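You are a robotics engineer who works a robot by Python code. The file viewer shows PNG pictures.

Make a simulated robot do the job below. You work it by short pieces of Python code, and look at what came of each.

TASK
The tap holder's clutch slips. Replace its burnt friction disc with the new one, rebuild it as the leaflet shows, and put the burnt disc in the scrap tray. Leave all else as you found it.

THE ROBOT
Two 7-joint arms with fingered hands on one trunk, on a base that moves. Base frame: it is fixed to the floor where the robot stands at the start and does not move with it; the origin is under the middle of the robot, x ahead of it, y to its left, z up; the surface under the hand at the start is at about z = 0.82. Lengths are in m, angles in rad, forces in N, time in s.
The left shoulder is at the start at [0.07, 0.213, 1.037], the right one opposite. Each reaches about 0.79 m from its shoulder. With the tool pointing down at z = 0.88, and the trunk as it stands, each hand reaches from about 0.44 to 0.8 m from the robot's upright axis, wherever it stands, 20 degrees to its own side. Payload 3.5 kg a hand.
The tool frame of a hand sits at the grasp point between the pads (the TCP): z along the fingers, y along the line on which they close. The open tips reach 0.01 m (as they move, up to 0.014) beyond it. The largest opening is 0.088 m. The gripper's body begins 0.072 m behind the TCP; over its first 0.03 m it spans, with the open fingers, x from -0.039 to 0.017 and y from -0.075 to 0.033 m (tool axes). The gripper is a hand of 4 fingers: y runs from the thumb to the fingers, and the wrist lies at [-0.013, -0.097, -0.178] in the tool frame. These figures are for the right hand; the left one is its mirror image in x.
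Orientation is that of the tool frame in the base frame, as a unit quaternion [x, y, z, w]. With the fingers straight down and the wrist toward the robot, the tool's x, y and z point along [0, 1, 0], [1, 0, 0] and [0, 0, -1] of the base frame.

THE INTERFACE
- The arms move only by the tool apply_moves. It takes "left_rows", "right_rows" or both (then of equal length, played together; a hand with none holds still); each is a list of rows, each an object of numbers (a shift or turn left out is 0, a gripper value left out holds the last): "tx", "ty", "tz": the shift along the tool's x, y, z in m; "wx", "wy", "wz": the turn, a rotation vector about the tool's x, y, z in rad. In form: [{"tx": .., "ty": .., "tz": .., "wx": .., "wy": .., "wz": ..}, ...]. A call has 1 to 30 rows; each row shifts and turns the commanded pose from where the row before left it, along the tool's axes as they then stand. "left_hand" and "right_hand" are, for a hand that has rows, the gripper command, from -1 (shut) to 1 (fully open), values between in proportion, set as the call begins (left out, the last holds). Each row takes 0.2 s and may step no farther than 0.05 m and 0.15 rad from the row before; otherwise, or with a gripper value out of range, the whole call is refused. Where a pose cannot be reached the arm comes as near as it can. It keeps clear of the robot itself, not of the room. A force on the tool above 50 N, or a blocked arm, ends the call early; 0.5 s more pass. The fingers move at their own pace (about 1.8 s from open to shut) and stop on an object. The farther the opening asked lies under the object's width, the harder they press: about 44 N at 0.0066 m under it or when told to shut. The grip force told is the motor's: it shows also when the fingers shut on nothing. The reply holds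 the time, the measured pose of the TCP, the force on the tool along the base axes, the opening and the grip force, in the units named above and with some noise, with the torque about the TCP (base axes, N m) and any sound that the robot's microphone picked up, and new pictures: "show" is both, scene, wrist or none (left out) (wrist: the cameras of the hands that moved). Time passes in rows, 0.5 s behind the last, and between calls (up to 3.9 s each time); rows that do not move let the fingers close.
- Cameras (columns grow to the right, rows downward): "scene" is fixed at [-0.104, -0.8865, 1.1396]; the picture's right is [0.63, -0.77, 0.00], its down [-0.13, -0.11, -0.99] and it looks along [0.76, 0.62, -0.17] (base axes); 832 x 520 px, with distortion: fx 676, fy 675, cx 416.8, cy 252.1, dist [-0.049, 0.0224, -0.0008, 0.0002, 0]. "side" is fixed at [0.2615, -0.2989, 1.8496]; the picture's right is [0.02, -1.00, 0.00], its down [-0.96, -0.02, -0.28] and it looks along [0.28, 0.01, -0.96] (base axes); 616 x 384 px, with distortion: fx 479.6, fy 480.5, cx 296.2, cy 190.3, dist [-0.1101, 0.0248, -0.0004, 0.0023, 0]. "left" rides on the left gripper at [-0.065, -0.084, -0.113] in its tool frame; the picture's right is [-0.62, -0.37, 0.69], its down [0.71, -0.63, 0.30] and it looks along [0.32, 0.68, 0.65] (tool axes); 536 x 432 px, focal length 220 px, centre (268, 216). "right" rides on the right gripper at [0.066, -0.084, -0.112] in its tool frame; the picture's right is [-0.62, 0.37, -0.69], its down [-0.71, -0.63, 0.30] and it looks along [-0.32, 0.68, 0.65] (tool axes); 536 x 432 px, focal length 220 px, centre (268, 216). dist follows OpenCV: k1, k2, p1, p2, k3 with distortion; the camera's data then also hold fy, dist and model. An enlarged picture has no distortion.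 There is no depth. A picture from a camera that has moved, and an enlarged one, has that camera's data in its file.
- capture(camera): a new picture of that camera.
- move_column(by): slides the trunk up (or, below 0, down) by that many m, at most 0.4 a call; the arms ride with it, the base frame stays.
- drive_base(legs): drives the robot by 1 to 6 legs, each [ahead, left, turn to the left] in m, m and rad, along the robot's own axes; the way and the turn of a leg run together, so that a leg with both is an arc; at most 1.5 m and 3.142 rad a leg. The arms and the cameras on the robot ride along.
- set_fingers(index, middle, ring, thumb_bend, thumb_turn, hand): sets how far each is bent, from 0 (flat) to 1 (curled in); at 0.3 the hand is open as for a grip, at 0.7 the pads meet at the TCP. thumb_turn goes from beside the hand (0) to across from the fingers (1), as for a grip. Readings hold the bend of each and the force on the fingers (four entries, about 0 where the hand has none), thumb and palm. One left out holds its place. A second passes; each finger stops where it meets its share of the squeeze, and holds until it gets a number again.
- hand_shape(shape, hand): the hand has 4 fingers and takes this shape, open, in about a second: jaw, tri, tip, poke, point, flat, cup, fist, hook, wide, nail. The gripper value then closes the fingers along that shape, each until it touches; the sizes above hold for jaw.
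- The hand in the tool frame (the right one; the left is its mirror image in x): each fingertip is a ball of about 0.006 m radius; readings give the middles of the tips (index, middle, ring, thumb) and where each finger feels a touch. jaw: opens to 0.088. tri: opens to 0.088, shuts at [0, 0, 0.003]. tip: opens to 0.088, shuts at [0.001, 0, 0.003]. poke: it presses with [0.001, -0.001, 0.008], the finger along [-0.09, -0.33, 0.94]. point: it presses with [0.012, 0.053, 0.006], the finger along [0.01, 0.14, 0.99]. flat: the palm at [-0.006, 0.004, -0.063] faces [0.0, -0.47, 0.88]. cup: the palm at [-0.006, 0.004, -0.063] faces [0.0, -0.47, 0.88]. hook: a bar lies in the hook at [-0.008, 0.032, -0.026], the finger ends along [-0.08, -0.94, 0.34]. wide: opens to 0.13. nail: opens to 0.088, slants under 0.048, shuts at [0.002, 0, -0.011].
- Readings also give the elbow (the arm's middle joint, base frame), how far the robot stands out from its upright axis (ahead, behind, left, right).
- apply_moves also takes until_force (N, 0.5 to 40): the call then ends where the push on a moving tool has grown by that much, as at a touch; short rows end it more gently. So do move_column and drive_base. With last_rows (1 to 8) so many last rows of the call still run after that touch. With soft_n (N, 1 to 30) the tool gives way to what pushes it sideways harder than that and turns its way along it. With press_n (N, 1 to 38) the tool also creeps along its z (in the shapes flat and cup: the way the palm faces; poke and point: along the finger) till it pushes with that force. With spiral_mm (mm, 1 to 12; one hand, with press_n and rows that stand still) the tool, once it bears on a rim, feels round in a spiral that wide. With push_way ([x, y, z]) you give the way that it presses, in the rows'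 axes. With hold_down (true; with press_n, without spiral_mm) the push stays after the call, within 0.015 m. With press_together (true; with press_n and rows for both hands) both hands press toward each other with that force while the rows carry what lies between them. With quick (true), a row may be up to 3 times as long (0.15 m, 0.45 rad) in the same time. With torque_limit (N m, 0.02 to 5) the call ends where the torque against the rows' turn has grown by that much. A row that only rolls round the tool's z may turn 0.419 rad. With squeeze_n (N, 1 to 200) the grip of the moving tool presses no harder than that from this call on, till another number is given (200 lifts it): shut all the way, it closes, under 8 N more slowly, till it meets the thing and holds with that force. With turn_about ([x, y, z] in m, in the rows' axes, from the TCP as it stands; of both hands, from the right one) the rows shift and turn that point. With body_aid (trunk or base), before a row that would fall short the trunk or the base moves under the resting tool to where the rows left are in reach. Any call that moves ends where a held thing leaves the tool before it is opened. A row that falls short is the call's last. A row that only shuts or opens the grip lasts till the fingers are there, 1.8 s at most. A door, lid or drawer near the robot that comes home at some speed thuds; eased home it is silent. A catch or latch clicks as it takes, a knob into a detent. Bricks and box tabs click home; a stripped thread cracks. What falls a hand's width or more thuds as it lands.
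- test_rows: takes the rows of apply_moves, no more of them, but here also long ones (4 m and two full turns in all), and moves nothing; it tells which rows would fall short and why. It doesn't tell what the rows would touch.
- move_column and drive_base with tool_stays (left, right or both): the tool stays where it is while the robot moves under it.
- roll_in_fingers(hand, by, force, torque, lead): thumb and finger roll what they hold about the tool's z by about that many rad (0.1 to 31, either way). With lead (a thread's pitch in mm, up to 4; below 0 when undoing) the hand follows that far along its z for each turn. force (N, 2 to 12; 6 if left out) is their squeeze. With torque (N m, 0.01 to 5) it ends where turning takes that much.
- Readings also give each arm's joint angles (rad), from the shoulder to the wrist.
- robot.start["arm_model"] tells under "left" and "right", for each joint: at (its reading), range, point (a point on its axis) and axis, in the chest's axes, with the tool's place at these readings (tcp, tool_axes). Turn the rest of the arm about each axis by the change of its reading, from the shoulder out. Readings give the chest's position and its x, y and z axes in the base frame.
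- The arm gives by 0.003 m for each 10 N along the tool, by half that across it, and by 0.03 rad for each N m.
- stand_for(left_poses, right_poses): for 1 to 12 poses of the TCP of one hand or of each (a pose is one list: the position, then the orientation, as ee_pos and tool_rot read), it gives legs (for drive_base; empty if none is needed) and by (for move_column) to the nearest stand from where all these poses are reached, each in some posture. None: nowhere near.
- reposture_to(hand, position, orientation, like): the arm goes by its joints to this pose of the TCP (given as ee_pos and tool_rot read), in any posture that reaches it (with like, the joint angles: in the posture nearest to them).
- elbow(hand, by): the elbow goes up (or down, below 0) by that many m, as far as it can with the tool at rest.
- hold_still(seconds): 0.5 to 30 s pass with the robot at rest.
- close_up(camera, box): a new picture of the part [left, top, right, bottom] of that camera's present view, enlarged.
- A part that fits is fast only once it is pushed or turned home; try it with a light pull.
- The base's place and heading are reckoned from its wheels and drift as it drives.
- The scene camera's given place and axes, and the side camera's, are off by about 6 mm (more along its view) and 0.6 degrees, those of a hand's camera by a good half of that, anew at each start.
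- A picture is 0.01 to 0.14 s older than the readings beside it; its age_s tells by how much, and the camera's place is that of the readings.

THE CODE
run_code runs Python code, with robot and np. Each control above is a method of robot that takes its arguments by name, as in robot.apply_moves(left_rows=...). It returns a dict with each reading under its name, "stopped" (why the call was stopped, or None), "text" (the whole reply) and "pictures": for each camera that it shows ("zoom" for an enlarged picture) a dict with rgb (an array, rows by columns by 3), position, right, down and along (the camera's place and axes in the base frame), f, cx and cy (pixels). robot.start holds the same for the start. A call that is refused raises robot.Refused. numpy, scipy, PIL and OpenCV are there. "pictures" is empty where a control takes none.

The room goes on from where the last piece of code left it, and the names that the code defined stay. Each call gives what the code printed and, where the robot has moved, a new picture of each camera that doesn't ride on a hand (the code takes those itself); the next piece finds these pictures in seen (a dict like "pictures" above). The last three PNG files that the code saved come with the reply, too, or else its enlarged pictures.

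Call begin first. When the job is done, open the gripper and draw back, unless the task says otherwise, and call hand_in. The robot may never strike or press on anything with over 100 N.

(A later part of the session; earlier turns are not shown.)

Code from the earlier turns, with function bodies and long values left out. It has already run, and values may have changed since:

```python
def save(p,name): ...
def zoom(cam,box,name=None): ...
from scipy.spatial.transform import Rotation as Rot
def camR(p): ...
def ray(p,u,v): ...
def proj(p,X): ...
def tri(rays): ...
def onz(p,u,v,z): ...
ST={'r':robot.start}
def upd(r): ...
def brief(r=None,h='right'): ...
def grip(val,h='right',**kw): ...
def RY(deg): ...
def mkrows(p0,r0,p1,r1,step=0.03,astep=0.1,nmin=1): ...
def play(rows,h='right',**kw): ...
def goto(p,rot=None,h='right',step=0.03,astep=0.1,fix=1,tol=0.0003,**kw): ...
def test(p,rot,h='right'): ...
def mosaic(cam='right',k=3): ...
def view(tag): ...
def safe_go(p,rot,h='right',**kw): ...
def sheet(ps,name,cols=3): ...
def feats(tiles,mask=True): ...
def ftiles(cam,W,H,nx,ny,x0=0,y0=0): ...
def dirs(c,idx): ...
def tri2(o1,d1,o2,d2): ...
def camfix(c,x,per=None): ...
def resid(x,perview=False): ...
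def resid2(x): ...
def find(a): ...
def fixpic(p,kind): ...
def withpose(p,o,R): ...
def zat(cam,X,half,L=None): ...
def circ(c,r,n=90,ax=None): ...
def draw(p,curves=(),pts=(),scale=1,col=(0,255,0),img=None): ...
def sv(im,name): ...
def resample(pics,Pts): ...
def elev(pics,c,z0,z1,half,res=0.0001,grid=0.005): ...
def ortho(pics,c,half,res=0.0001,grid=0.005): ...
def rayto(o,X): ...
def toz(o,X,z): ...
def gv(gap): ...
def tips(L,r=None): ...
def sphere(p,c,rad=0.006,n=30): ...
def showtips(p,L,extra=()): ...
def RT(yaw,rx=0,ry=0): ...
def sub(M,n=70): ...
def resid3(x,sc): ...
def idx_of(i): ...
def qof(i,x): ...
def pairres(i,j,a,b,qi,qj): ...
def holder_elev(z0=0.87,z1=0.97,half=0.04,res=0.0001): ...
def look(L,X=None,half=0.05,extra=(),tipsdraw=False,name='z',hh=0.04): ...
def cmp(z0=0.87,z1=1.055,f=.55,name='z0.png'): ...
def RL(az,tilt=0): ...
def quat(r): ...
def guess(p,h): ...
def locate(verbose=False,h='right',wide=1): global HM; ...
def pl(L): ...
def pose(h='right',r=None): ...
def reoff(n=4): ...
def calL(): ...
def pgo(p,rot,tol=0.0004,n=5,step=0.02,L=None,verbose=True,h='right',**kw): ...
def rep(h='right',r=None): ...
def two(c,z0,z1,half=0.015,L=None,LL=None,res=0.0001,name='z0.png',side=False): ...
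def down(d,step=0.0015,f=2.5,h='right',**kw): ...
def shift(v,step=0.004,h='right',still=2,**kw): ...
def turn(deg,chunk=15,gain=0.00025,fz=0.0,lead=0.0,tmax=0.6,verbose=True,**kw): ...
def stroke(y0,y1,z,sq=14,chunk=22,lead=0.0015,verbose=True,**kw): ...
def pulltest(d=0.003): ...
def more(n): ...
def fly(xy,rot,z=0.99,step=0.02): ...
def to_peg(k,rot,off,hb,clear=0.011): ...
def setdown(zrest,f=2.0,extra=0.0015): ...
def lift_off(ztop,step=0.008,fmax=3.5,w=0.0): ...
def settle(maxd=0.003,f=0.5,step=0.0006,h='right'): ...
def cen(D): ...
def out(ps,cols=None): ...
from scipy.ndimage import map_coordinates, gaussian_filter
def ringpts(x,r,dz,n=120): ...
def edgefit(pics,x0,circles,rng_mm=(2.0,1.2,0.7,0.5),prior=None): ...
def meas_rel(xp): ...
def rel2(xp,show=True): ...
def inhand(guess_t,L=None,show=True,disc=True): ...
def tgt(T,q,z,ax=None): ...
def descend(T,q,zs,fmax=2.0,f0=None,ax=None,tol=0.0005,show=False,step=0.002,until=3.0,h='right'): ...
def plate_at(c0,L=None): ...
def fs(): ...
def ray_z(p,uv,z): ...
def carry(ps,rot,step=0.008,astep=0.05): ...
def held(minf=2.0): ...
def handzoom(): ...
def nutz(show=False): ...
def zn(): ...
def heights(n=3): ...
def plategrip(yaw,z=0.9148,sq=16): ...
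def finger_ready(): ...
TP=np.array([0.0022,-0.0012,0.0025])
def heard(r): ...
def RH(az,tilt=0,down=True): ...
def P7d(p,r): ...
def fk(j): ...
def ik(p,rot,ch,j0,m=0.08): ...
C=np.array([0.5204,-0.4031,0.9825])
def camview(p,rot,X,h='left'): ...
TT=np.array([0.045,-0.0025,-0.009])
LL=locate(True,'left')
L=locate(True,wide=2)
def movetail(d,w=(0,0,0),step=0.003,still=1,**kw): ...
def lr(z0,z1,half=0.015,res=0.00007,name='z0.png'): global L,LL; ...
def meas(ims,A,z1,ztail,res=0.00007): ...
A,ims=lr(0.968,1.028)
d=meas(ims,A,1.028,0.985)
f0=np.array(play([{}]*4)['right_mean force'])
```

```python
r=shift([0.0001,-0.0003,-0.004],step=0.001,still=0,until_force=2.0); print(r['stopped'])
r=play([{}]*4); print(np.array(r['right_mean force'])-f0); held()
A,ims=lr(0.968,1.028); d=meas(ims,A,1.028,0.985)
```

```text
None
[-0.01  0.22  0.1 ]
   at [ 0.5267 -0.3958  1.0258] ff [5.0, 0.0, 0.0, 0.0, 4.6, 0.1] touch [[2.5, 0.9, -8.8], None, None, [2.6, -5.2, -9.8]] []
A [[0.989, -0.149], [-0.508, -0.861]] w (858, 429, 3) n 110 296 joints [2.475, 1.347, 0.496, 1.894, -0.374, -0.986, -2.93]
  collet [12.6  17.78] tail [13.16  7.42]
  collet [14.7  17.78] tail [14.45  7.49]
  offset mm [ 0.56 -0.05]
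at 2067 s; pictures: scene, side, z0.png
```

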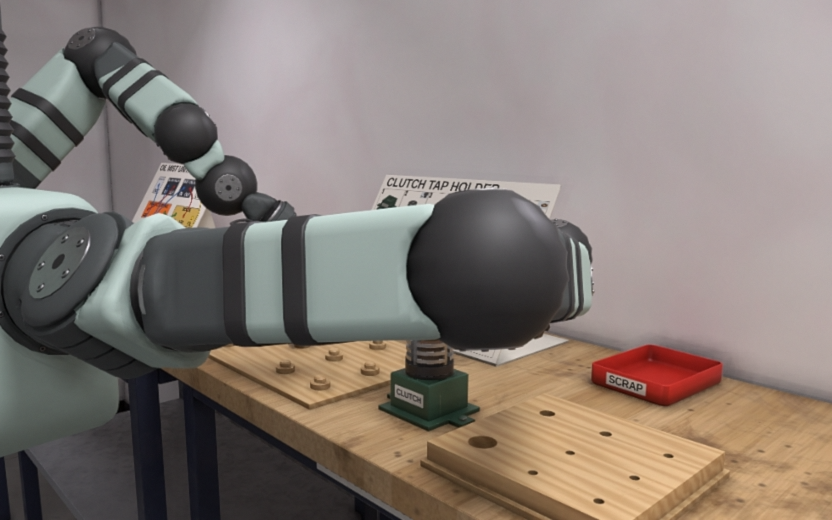

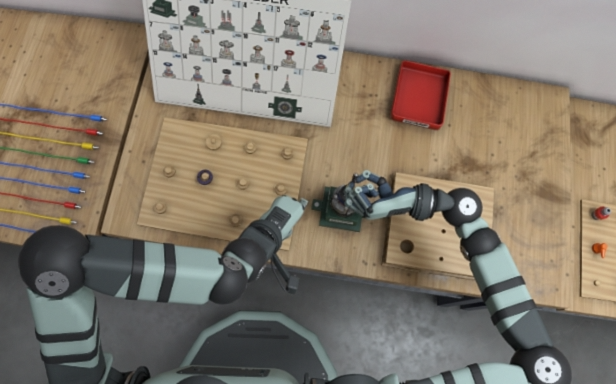

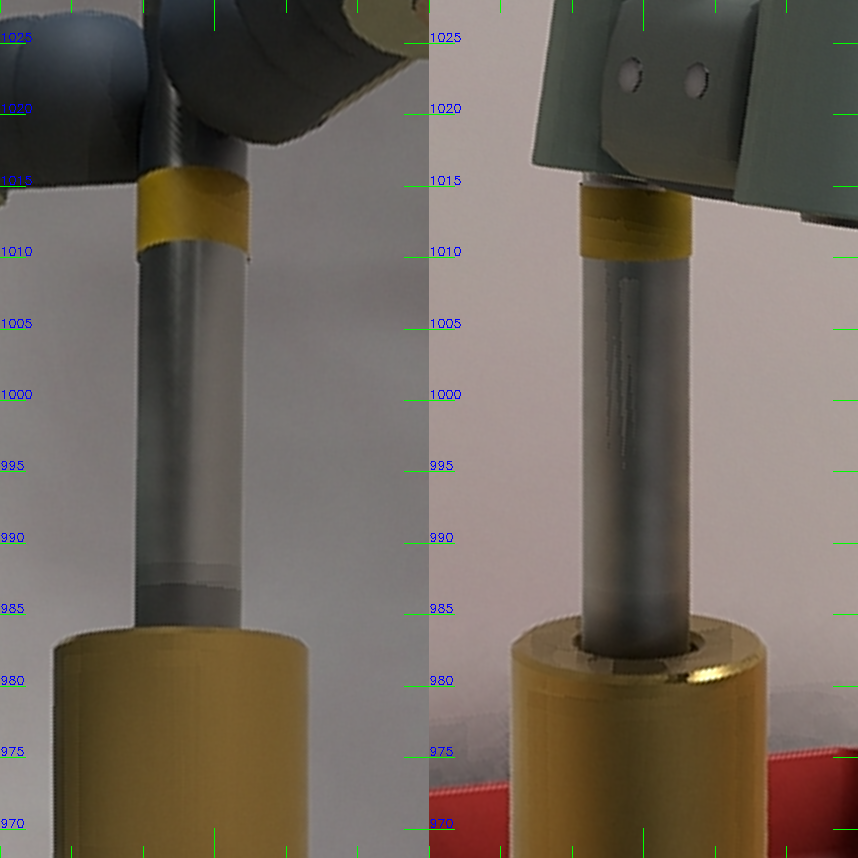

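```python
r=shift([-0.0007,0,-0.005],step=0.001,still=0,until_force=2.0); print(r['stopped'],heard(r))
r=play([{}]*4); F=np.array(r['right_mean force'])-f0; print(F); held()
A,ims=lr(0.968,1.028); d=meas(ims,A,1.028,0.988)
if np.linalg.norm(F)<1.2:
    r=shift([-d[0]*0.8,-d[1]*0.8,-0.005],step=0.001,still=0,until_force=2.0); print(r['stopped'],heard(r))
    r=play([{}]*4); F=np.array(r['right_mean force'])-f0; print(F); held()
    A,ims=lr(0.968,1.028); d=meas(ims,A,1.028,0.988)
```

```text
STOP: stopped in row 6 (right hand): the force on the tool changed by as much as was asked; the commanded pose now lies on the row's line, as far along as the tool got
stopped in row 6 (right hand): the force on the tool changed by as much as was asked; the commanded pose now lies on the row's line, as far along as the tool got []
[ 0.02  0.21 -0.42]
   at [ 0.5261 -0.3958  1.0233] ff [5.2, 0.0, 0.0, 0.0, 4.6, 0.0] touch [[2.3, 1.0, -9.3], None, None, [2.2, -5.0, -10.0]] []
A [[0.988, -0.152], [-0.508, -0.861]] w (858, 429, 3) n 108 310 joints [2.47, 1.347, 0.49, 1.894, -0.377, -0.986, -2.936]
  collet [12.28 17.85] tail [12.63  7.35]
  collet [14.7  17.78] tail [14.6   7.49]
  offset mm [ 0.34 -0.08]
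STOP: stopped in row 4 (right hand): the force on the tool changed by as much as was asked; the commanded pose now lies on the row's line, as far along as the tool got
stopped in row 4 (right hand): the force on the tool changed by as much as was asked; the commanded pose now lies on the row's line, as far along as the tool got []
[-0.05 -0.35  1.23]
   at [ 0.5256 -0.3959  1.0222] ff [4.9, 0.0, 0.1, 0.0, 4.3, 0.0] touch [[1.6, 0.9, -9.7], None, None, [3.3, -4.5, -10.7]] []
A [[0.987, -0.159], [-0.508, -0.861]] w (858, 429, 3) n 102 301 joints [2.475, 1.349, 0.487, 1.899, -0.374, -0.984, -2.941]
  collet [12.36 17.85] tail [12.32  7.42]
  collet [14.66 17.71] tail [14.66  7.49]
  offset mm [-0.03  0.02]
at 2072 s; pictures: scene, side, z0.png
```

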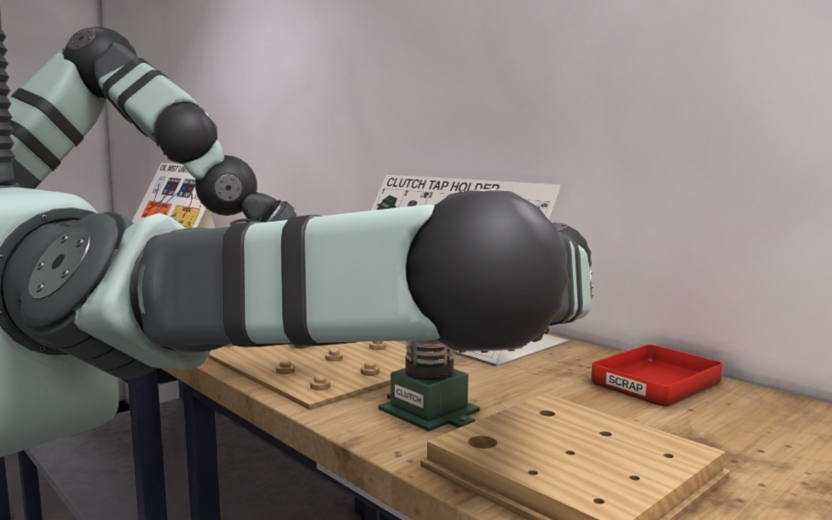

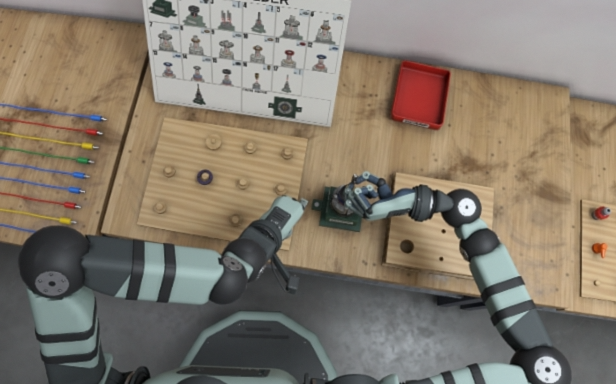

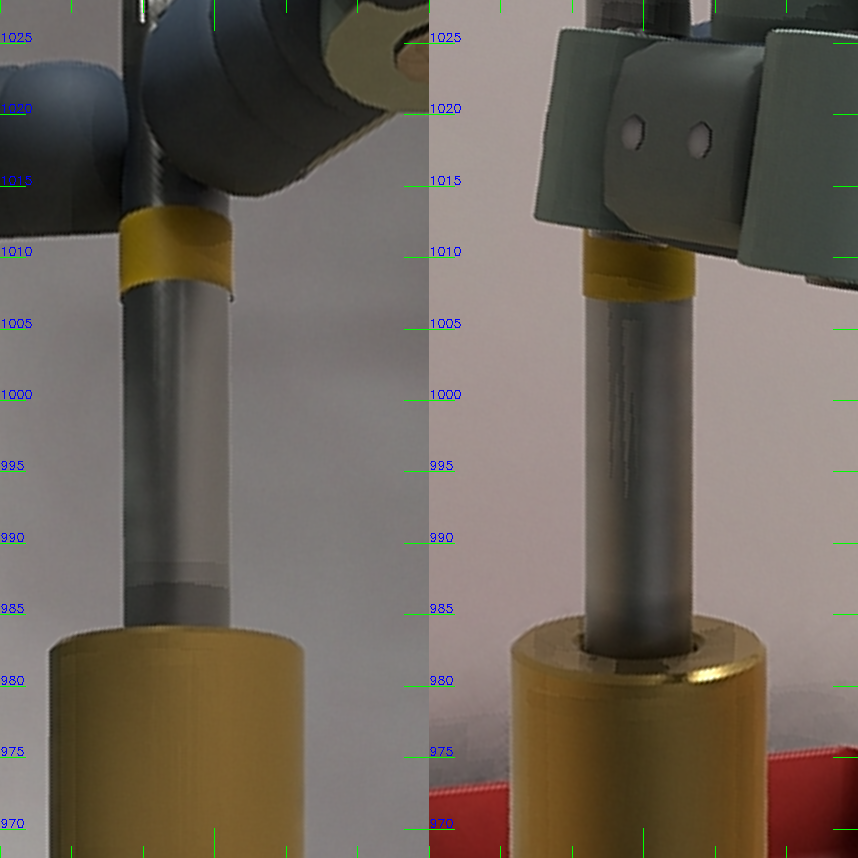

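```python
def bandz(im,z1=1.028,res=0.00007):
    g=im[:,180:250].astype(float).mean(1); y=(g[:,0]+g[:,1])/2-g[:,2]*1.0; s=(y/(g[:,0]+5))>0.7
    k=np.where(s[:560])[0]; return round(z1-k.max()*res,4) if len(k) else None
print(bandz(ims[1]))
for i in range(4):
    r=shift([0,0,-0.001],step=0.001,still=4); F=np.array(r['right_mean force'])-f0
    A,ims=lr(0.968,1.028); print(i,'F',F.round(2),'band',bandz(ims[1]),heard(r)); held()
    if np.linalg.norm(F)>4.0: break
d=meas(ims,A,1.028,0.985)
```

```text
1.0088
A [[0.987, -0.164], [-0.508, -0.861]] w (858, 429, 3) n 92 310 joints [2.478, 1.353, 0.483, 1.901, -0.368, -0.986, -2.943]
0 F [0.12 0.01 2.54] band None []
   at [ 0.5236 -0.395   1.0234] ff [4.7, 0.0, 0.0, 0.0, 4.3, 0.0] touch [[1.8, 0.9, -8.7], None, None, [3.5, -5.3, -10.4]] []
A [[0.987, -0.158], [-0.508, -0.861]] w (858, 429, 3) n 108 282 joints [2.473, 1.349, 0.485, 1.897, -0.374, -0.986, -2.941]
1 F [-0.01 -0.05  3.06] band None []
   at [ 0.5246 -0.3955  1.0216] ff [4.6, 0.1, 0.1, 0.1, 4.1, 0.0] touch [[2.2, 0.7, -9.3], None, None, [2.8, -4.4, -10.0]] []
A [[0.986, -0.164], [-0.508, -0.861]] w (858, 429, 3) n 100 299 joints [2.475, 1.353, 0.48, 1.901, -0.37, -0.986, -2.95]
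2 F [ 0.01 -0.47  2.94] band None []
   at [ 0.5246 -0.3963  1.0209] ff [4.5, 0.0, 0.1, 0.0, 4.4, 0.0] touch [[2.5, 0.2, -9.2], None, None, [3.4, -4.9, -9.9]] []
A [[0.986, -0.166], [-0.508, -0.861]] w (858, 429, 3) n 101 308 joints [2.47, 1.351, 0.478, 1.901, -0.374, -0.984, -2.953]
3 F [ 0.25 -0.6   2.4 ] band None []
   at [ 0.5252 -0.3958  1.0184] ff [4.7, 0.0, 0.0, 0.1, 4.3, 0.1] touch [[2.6, 0.4, -8.3], None, None, [3.0, -4.6, -9.1]] []
  collet [12.25 17.78] tail [11.97  7.42]
  collet [14.7  17.78] tail [14.8   7.49]
  offset mm [-0.28  0.04]
at 2076 s; pictures: scene, side, z0.png
```

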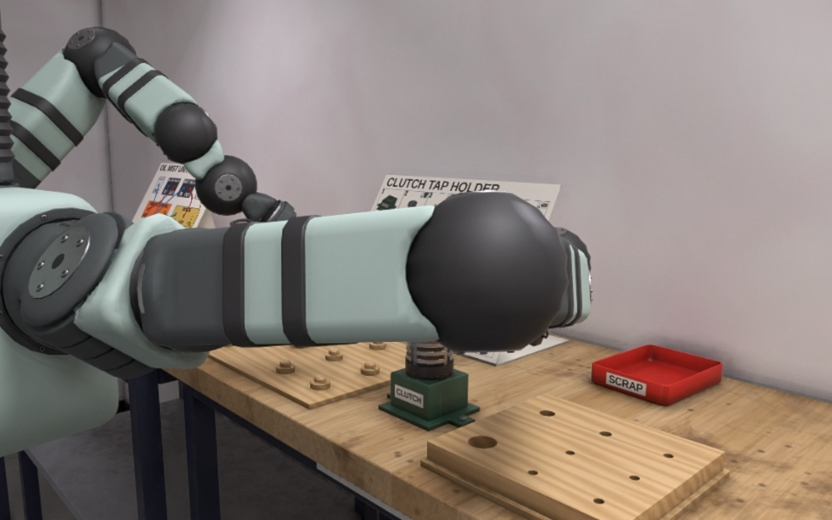

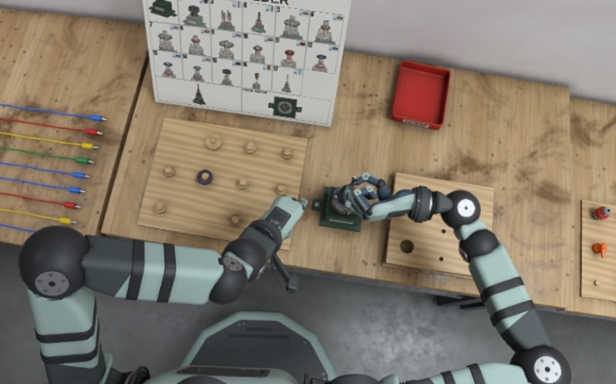

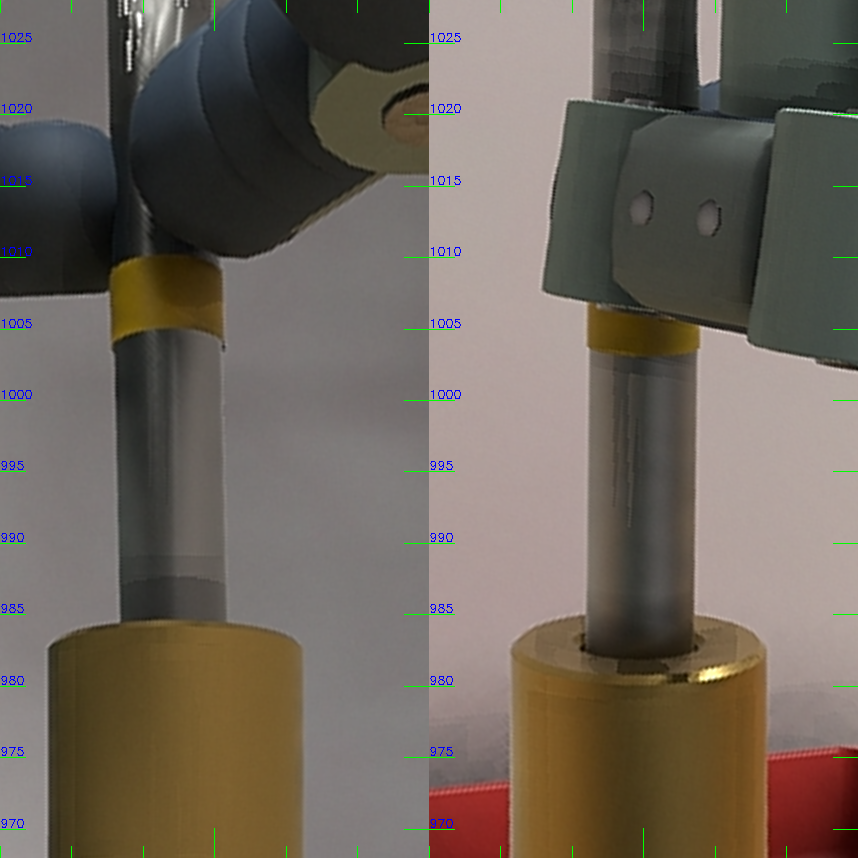

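```python
r=shift([0.0006,-0.0002,-0.001],step=0.0012,still=4); F=np.array(r['right_mean force'])-f0; print(F,heard(r))
for i in range(4):
    r=shift([0,0,-0.0015],step=0.0008,still=4); F=np.array(r['right_mean force'])-f0
    print(i,'F',F.round(2),heard(r)); held()
    if np.linalg.norm(F)>4.5 or heard(r): break
A,ims=lr(0.968,1.028); d=meas(ims,A,1.028,0.985)
```

```text
[-0.4   0.17  2.5 ] []
0 F [ 0.03 -0.05  3.23] []
   at [ 0.5249 -0.3957  1.0168] ff [4.8, 0.1, 0.0, 0.0, 4.4, 0.0] touch [[2.5, 1.5, -7.8], None, None, [2.5, -4.6, -10.3]] []
1 F [ 0.15 -0.14  4.37] []
   at [ 0.5243 -0.3955  1.0166] ff [4.7, 0.0, 0.0, 0.0, 4.3, 0.0] touch [[1.9, 1.0, -8.1], None, None, [2.9, -4.8, -10.5]] []
2 F [-0.16  0.26  4.37] []
   at [ 0.5246 -0.3962  1.0146] ff [4.3, 0.1, 0.0, 0.0, 4.0, 0.0] touch [[2.3, 1.4, -7.6], None, None, [3.7, -4.3, -9.8]] []
3 F [-0.03 -0.13  4.56] []
   at [ 0.5244 -0.3967  1.0127] ff [4.2, 0.0, 0.0, 0.0, 4.5, 0.0] touch [[0.5, 1.3, -7.1], None, None, [2.0, -5.8, -8.5]] []
A [[0.987, -0.16], [-0.508, -0.861]] w (858, 429, 3) n 89 316 joints [2.449, 1.347, 0.471, 1.895, -0.389, -0.986, -2.965]
  collet [12.32 17.78] tail [12.56  7.35]
  collet [14.66 17.71] tail [14.66  7.49]
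  offset mm [ 0.23 -0.13]
at 2082 s; pictures: scene, side, z0.png
```

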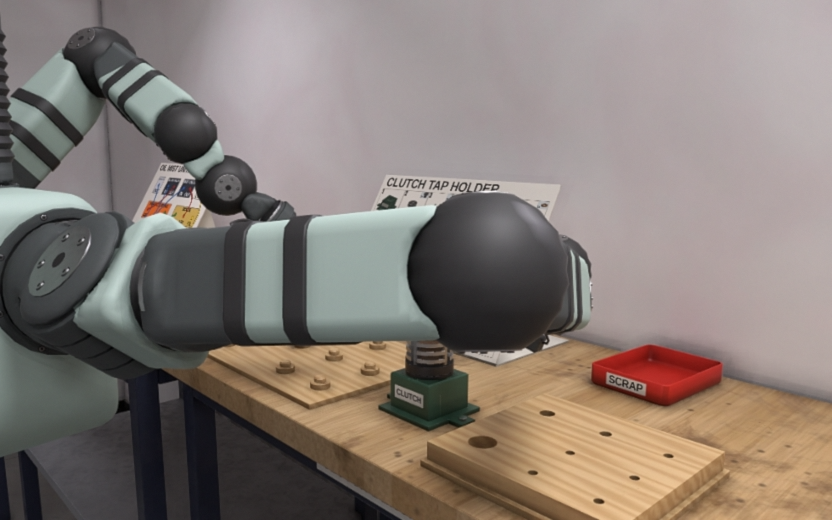

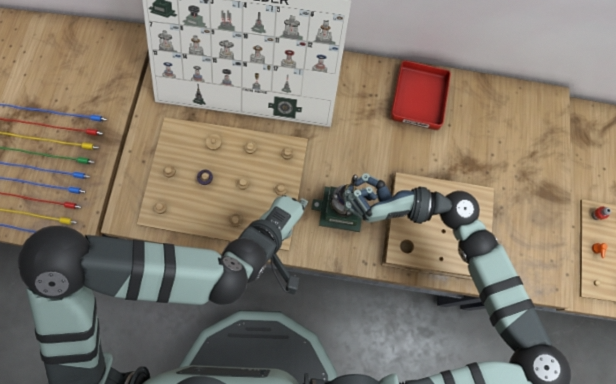

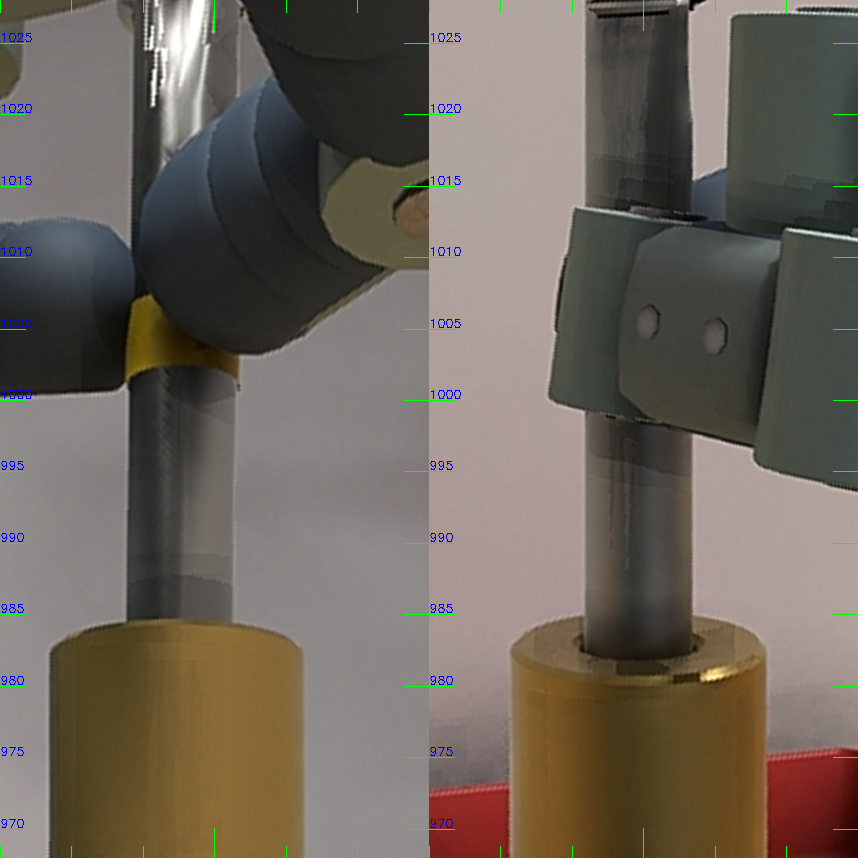

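```python
r=shift([0,0,0.001],step=0.001,still=3); print(np.array(r['right_mean force'])-f0)
r=grip(gv(0.03)); fs(); rep()
r=play([{}]*3); fs()
A,ims=lr(0.968,1.058,half=0.025,res=0.0001)
```

```text
[-0.85  0.17  3.5 ]
[0.66, 0.93, 0.95, 0.48, 1.0] [[0.0007, 0.0206, -0.0096], [-0.0066, -0.0028, -0.0402], [-0.0214, -0.0059, -0.0467], [0.0008, -0.0217, -0.011]] [0.0, 0.0, 0.1, 0.0, 0.1, 0.1] 0.029 0.0
  r stop=None pos=[ 0.5266 -0.3961  1.0118] F=[-0.34, -0.17, 1.0] T=[0.04, -0.03, -0.01] gap=0.029 gf=0.0 ff=[0.0, 0.0, 0.1, 0.0, 0.1, 0.1]
     touch None ["right joints allow a turn about the tool's z of: [2.618, -0.349]"]
[0.66, 0.93, 0.95, 0.48, 1.0] [[0.0007, 0.0206, -0.0096], [-0.0066, -0.0028, -0.0402], [-0.0214, -0.0059, -0.0467], [0.0008, -0.0217, -0.011]] [0.1, 0.0, 0.0, 0.1, 0.1, 0.1] 0.029 0.2
A [[0.988, -0.152], [-0.508, -0.861]] w (901, 501, 3) n 79 284 joints [2.442, 1.342, 0.475, 1.894, -0.396, -0.984, -2.964]
at 2086 s; pictures: scene, side, z0.png
```

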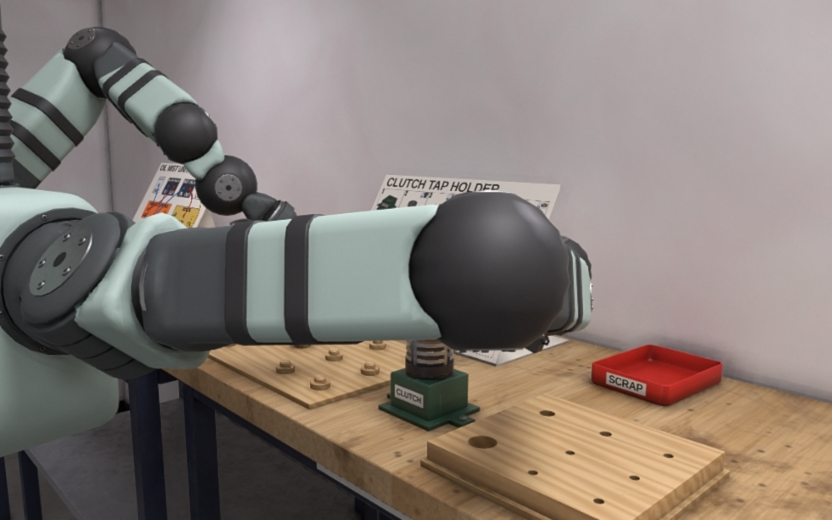

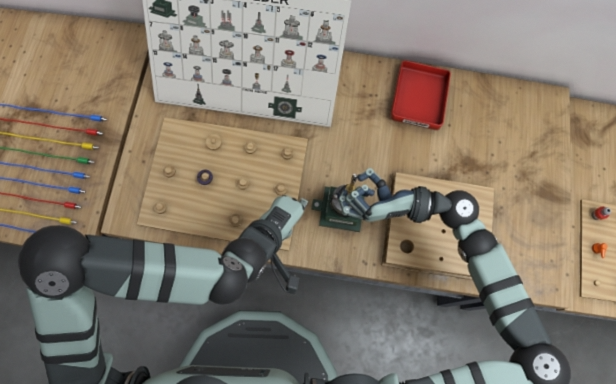

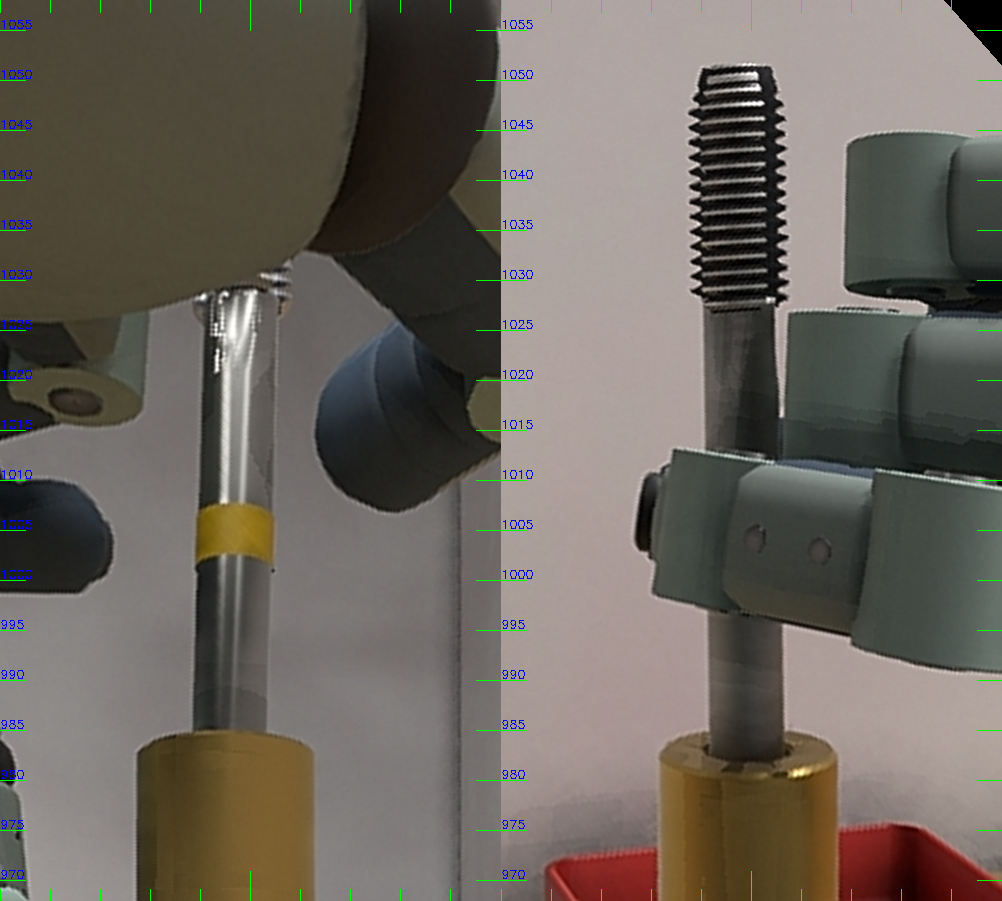

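```python
p,q=pose(); back=p+q.apply([0,0,-0.04])
print(test(back,q)); 
r=safe_go(back,q,fix=0,step=0.005,until_force=4); rep(); print(ST['r']['right_joint angles'])
p,q=pose()
for tp in ([p[0]+0.02,p[1]-0.06,1.05],):
    print(test(tp,RH(60)))
a=robot.capture(camera='left')['pictures']['left']; out([a])
```

```text
every row is in reach
right fingertips at the last pose, as now bent (base frame): [[0.475, -0.419, 1.013], [0.471, -0.457, 1.022], [0.469, -0.464, 1.036], [0.505, -0.449, 1.012]]
  r stop=None pos=[ 0.4976 -0.4241  1.014 ] F=[-0.3, -0.6, 0.1] T=[0.0, -0.01, 0.0] gap=0.029 gf=0.1 ff=[0.1, 0.0, 0.1, 0.0, 0.0, 0.0]
     touch None ["right joints allow a turn about the tool's z of: [2.269, -0.175]"]
[2.955, 1.361, -0.08, 1.927, -0.478, -1.061, -2.925]
every row is in reach
right fingertips at the last pose, as now bent (base frame): [[0.494, -0.484, 1.048], [0.5, -0.522, 1.056], [0.499, -0.529, 1.07], [0.531, -0.506, 1.049]]
at 2088 s; pictures: scene, side, p110.png
```

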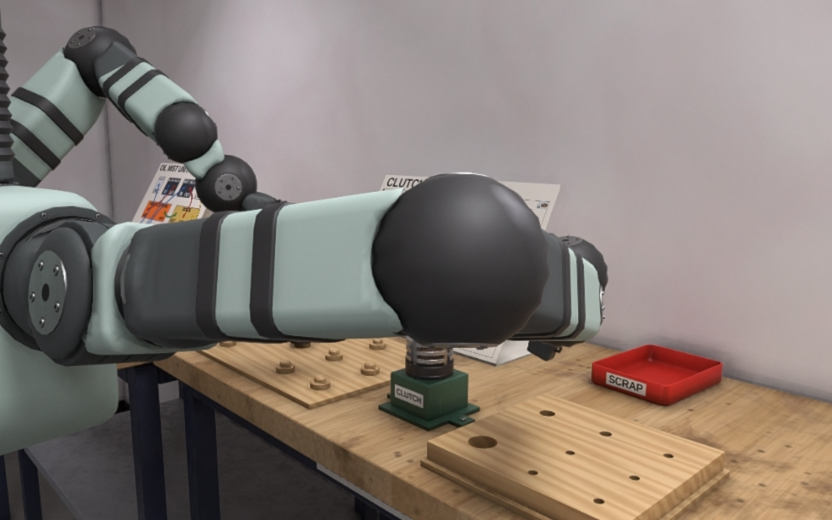

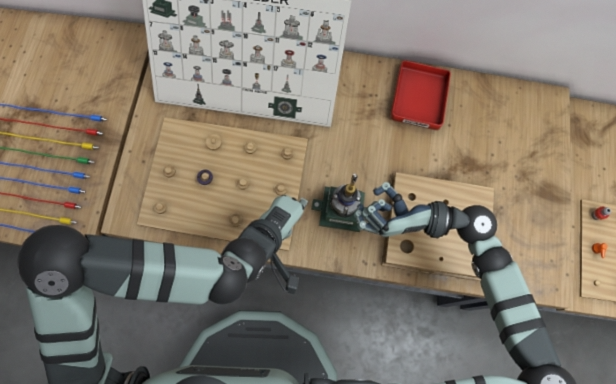

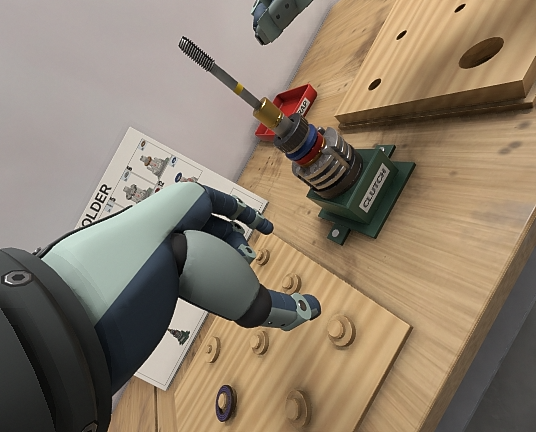

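```python
p,q=pose()
r=safe_go([p[0]+0.02,p[1]-0.06,1.05],RH(60),fix=0,step=0.015,until_force=5); rep()
r=safe_go([0.58,-0.52,1.10],RH(50),fix=0,step=0.02); rep(); print(ST['r']['right_joint angles'])
print(test([0.58,-0.52,1.10],RT(90,0,-30)))
print(test([0.58,-0.52,1.10],RT(60,0,0)))
print(test([0.58,-0.52,1.10],RT(20,0,0)))
```

```text
r stop=None pos=[ 0.5173 -0.4845  1.0491] F=[0.5, 1.2, -0.8] T=[-0.03, -0.02, -0.01] gap=0.029 gf=0.1 ff=[0.0, 0.0, 0.0, 0.0, 0.0, 0.0]
     touch None ["right joints allow a turn about the tool's z of: [4.363, -0.524]"]
  r stop=None pos=[ 0.5808 -0.52    1.0997] F=[-0.6, 0.2, -0.4] T=[0.02, 0.0, 0.01] gap=0.029 gf=0.1 ff=[0.0, 0.1, 0.1, 0.0, 0.1, 0.0]
     touch None ["right joints allow a turn about the tool's z of: [6.283, -0.698]"]
[1.609, 1.169, 1.637, 1.084, -0.702, -1.621, -2.339]
every row is in reach
right fingertips at the last pose, as now bent (base frame): [[0.573, -0.5, 1.109], [0.565, -0.524, 1.139], [0.573, -0.527, 1.152], [0.572, -0.543, 1.11]]
every row is in reach
right fingertips at the last pose, as now bent (base frame): [[0.589, -0.503, 1.11], [0.584, -0.527, 1.14], [0.594, -0.537, 1.148], [0.567, -0.54, 1.111]]
every row is in reach
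right fingertips at the last pose, as now bent (base frame): [[0.599, -0.513, 1.11], [0.579, -0.529, 1.14], [0.581, -0.543, 1.147], [0.559, -0.528, 1.111]]
at 2093 s; pictures: scene, side
```

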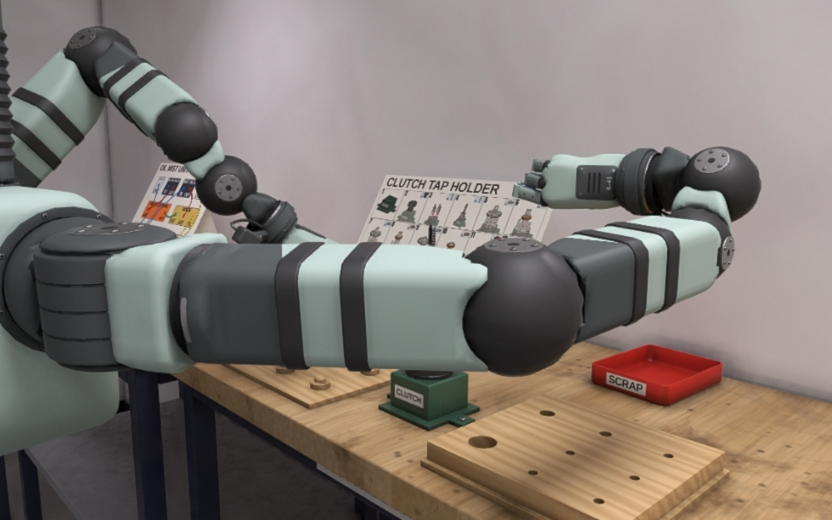

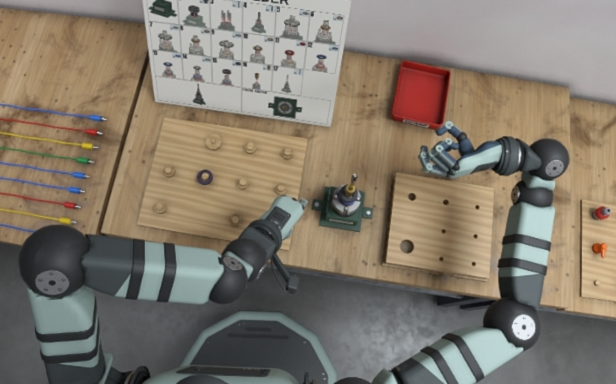

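```python
r=safe_go([0.58,-0.52,1.10],RT(60,0,0),fix=0,step=0.02,astep=0.1); rep(); print(ST['r']['right_joint angles'],ST['r']['right_elbow'])
r=safe_go([0.56,-0.50,1.10],RT(-10,-17,4),fix=0,step=0.02,astep=0.1); rep(); print(ST['r']['right_joint angles'],ST['r']['right_elbow'])
play([{}],squeeze_n=30)
r=upd(robot.hand_shape(shape='poke',hand='right')); play([{}]*3); fs()
print(TP)
for yaw in (-10,-30,-51):
    q=RT(yaw,-17,4); print(yaw,test(tgt(np.array(TP),q,1.075,C),q))
```

```text
r stop=None pos=[ 0.5807 -0.5208  1.0999] F=[-0.3, -0.3, -0.6] T=[-0.01, 0.04, 0.01] gap=0.029 gf=0.0 ff=[0.0, 0.0, 0.0, 0.0, 0.0, 0.0]
     touch None ["right joints allow a turn about the tool's z of: [2.618, 0.0]"]
[2.759, 0.59, 0.12, 1.19, -0.061, -1.326, -1.175] [0.2476, -0.5626, 1.2517]
  r stop=None pos=[ 0.5603 -0.4991  1.0998] F=[-0.6, -1.0, -0.3] T=[-0.02, 0.0, -0.01] gap=0.029 gf=0.0 ff=[0.0, 0.0, 0.0, 0.0, 0.1, 0.0]
     touch None ["right joints allow a turn about the tool's z of: [1.92, -4.189]"]
[2.878, 0.963, 0.923, 1.944, 1.25, -0.007, -0.492] [0.1925, -0.629, 1.2105]
[0.72, 0.93, 0.95, 1.0, 1.0] [[0.0023, 0.0006, 0.0017], [-0.0077, -0.0023, -0.0392], [-0.0208, -0.0061, -0.0456], [0.0049, -0.0025, -0.0348]] [0.0, 0.1, 0.1, 0.0, 0.0, 0.0] 0.0 0.0
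[ 0.0022 -0.0012  0.0025]
-10 every row is in reach
right fingertips at the last pose, as now bent (base frame): [[0.522, -0.404, 1.076], [0.504, -0.414, 1.113], [0.497, -0.426, 1.118], [0.508, -0.401, 1.111]]
-30 every row is in reach
right fingertips at the last pose, as now bent (base frame): [[0.521, -0.405, 1.076], [0.501, -0.408, 1.113], [0.49, -0.417, 1.118], [0.51, -0.398, 1.111]]
-51 every row is in reach
right fingertips at the last pose, as now bent (base frame): [[0.521, -0.406, 1.076], [0.501, -0.401, 1.113], [0.488, -0.405, 1.118], [0.513, -0.394, 1.11]]
at 2103 s; pictures: scene, side
```

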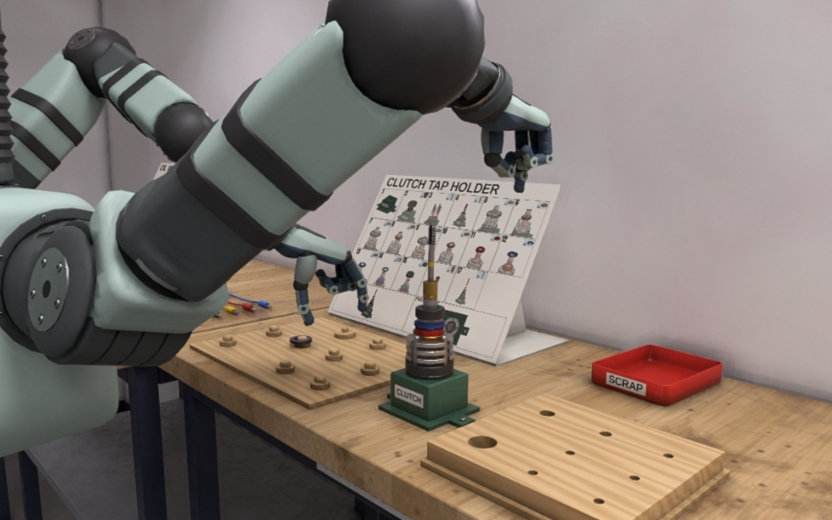

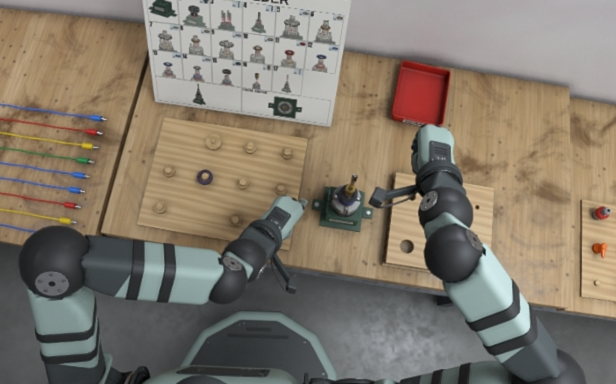

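```python
qP=RT(0,-17,4); TPn=np.array([0.0023,0.0006,0.0017])
top=np.array([0.5217,-0.4031])
t=tgt(TPn,qP,1.10,top); r=safe_go(t,qP,fix=0,step=0.015); rep()
t=tgt(TPn,qP,1.070,top); r=safe_go(t,qP,fix=0,step=0.006,until_force=4); rep()
L=locate(True,wide=2); LL=locate(True,'left'); fs()
print('tip',L['p']+L['r'].apply(TPn))
two(C,1.03,1.085,0.015,L,LL,res=0.00007)
```

```text
r stop=None pos=[ 0.5178 -0.4039  1.1034] F=[-1.0, 0.2, 0.6] T=[-0.03, -0.01, 0.02] gap=0.0 gf=0.1 ff=[0.1, 0.0, 0.0, 0.0, 0.0, 0.0]
     touch None ["right joints allow a turn about the tool's z of: [1.92, -4.014]"]
  r stop=None pos=[ 0.5211 -0.4063  1.0694] F=[-0.3, 0.6, 0.4] T=[0.02, 0.0, 0.0] gap=0.0 gf=0.2 ff=[0.0, 0.1, 0.0, 0.0, 0.1, 0.0]
     touch None ["right joints allow a turn about the tool's z of: [2.269, -3.84]"]
  loc n 914 tcp [ 0.5223 -0.4066  1.0692] rot [  3.95 -16.81  -1.41] read [ 0.5211 -0.4063  1.0694] F [-0.3, 0.6, 0.4]
  loc n 372 tcp [ 0.4661 -0.2956  0.9385] rot [  0.21  -9.89 -30.25] read [ 0.4679 -0.2948  0.9397] F [-0.1, -0.2, -0.1]
[0.72, 0.93, 0.95, 1.0, 1.0] [[0.0023, 0.0006, 0.0017], [-0.0077, -0.0023, -0.0392], [-0.0208, -0.0061, -0.0456], [0.0049, -0.0025, -0.0348]] [0.0, 0.1, 0.0, 0.0, 0.1, 0.0] 0.0 0.2
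tip [ 0.5234 -0.4042  1.0679]
  right dir [ 0.6126 -0.7904] elev 6.3
  right dir [-0.4351 -0.9004] elev 39.7
  right dir [-0.5083 -0.8612] elev -6.1
at 2107 s; pictures: scene, side, z0.png
```

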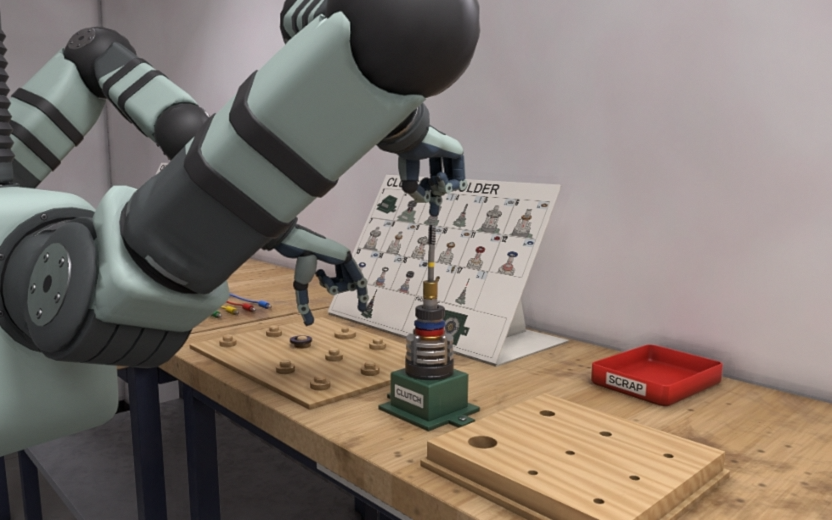

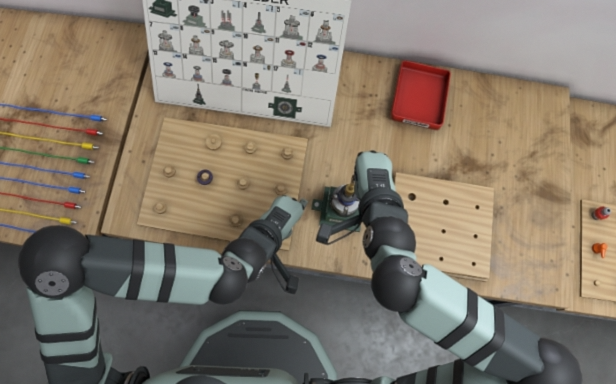

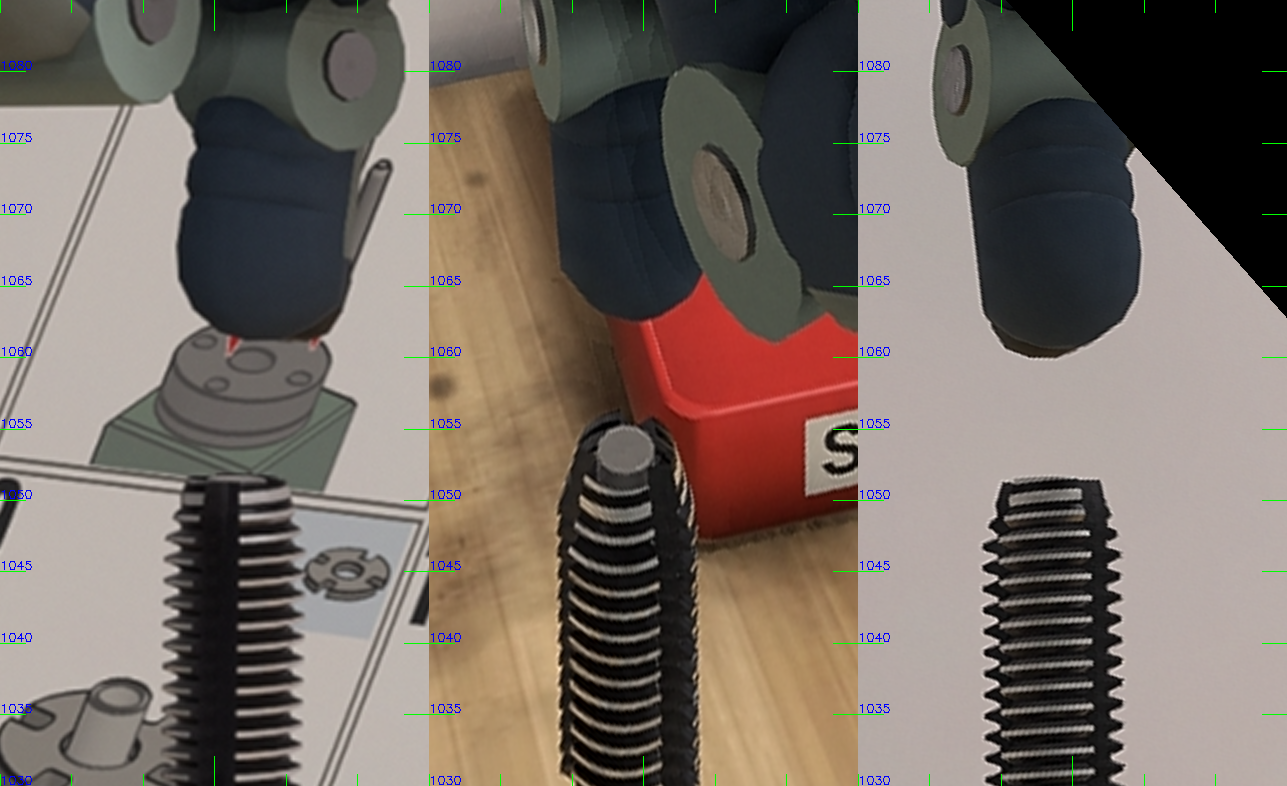

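```python
r=shift([-0.0012,0.0014,-0.0065],step=0.002,still=1,until_force=3)
f0=np.array(play([{}]*4)['right_mean force']); print(f0)
L=locate(True); LL=locate(True,'left')
two(C,1.035,1.075,0.015,L,LL,res=0.00007)
```

```text
[0.15 0.26 0.07]
  loc n 1057 tcp [ 0.5217 -0.4064  1.063 ] rot [  3.96 -16.83  -1.44] read [ 0.5223 -0.4061  1.0625] F [0.15, 0.26, 0.07]
  loc n 340 tcp [ 0.4661 -0.2956  0.9386] rot [  0.21  -9.88 -30.25] read [ 0.4679 -0.2948  0.9398] F [-0.01, 0.2, 0.0]
  right dir [ 0.6126 -0.7904] elev 6.5
  right dir [-0.4348 -0.9005] elev 38.5
  right dir [-0.5082 -0.8612] elev -5.4
at 2109 s; pictures: scene, side, z0.png
```

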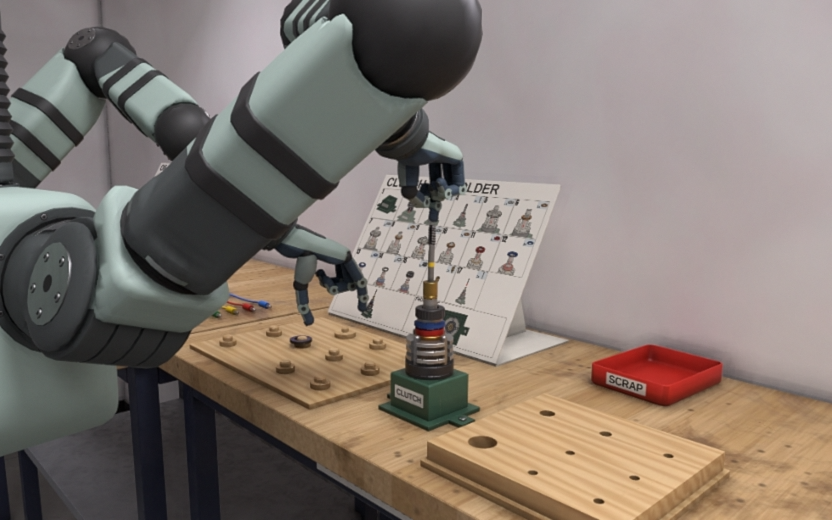

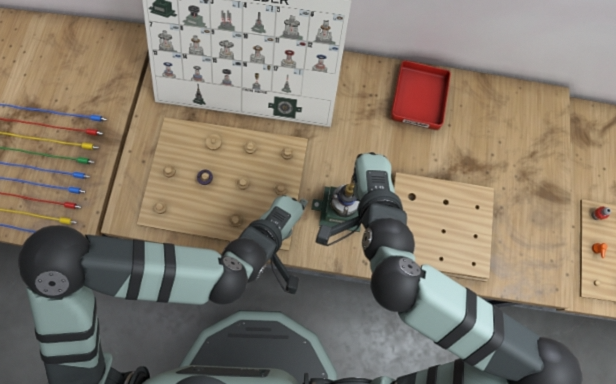

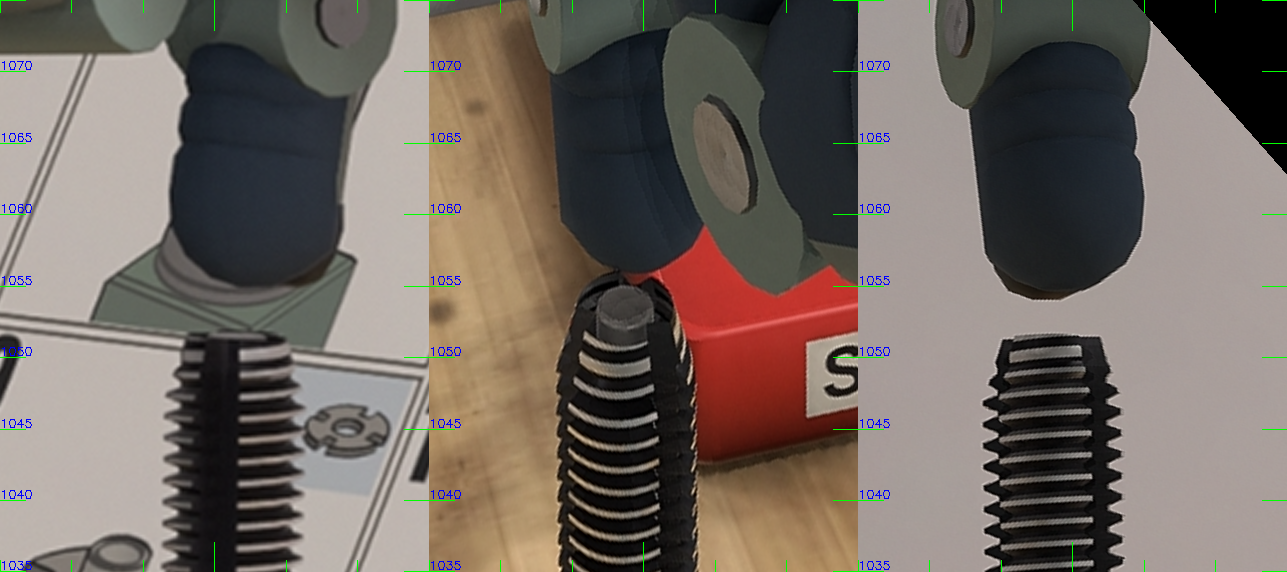

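```python
r=shift([-0.0006,0.0012,-0.001],step=0.001,still=2)
L=locate(True); two(C,1.035,1.075,0.015,None,LL,res=0.00007)
```

```text
loc n 1018 tcp [ 0.5205 -0.405   1.0619] rot [  3.93 -16.82  -1.41] read [ 0.5211 -0.4044  1.062 ] F [0.03, 0.44, 0.07]
  right dir [ 0.6126 -0.7904] elev 6.5
  right dir [-0.5082 -0.8612] elev -5.4
at 2110 s; pictures: scene, side, z0.png
```

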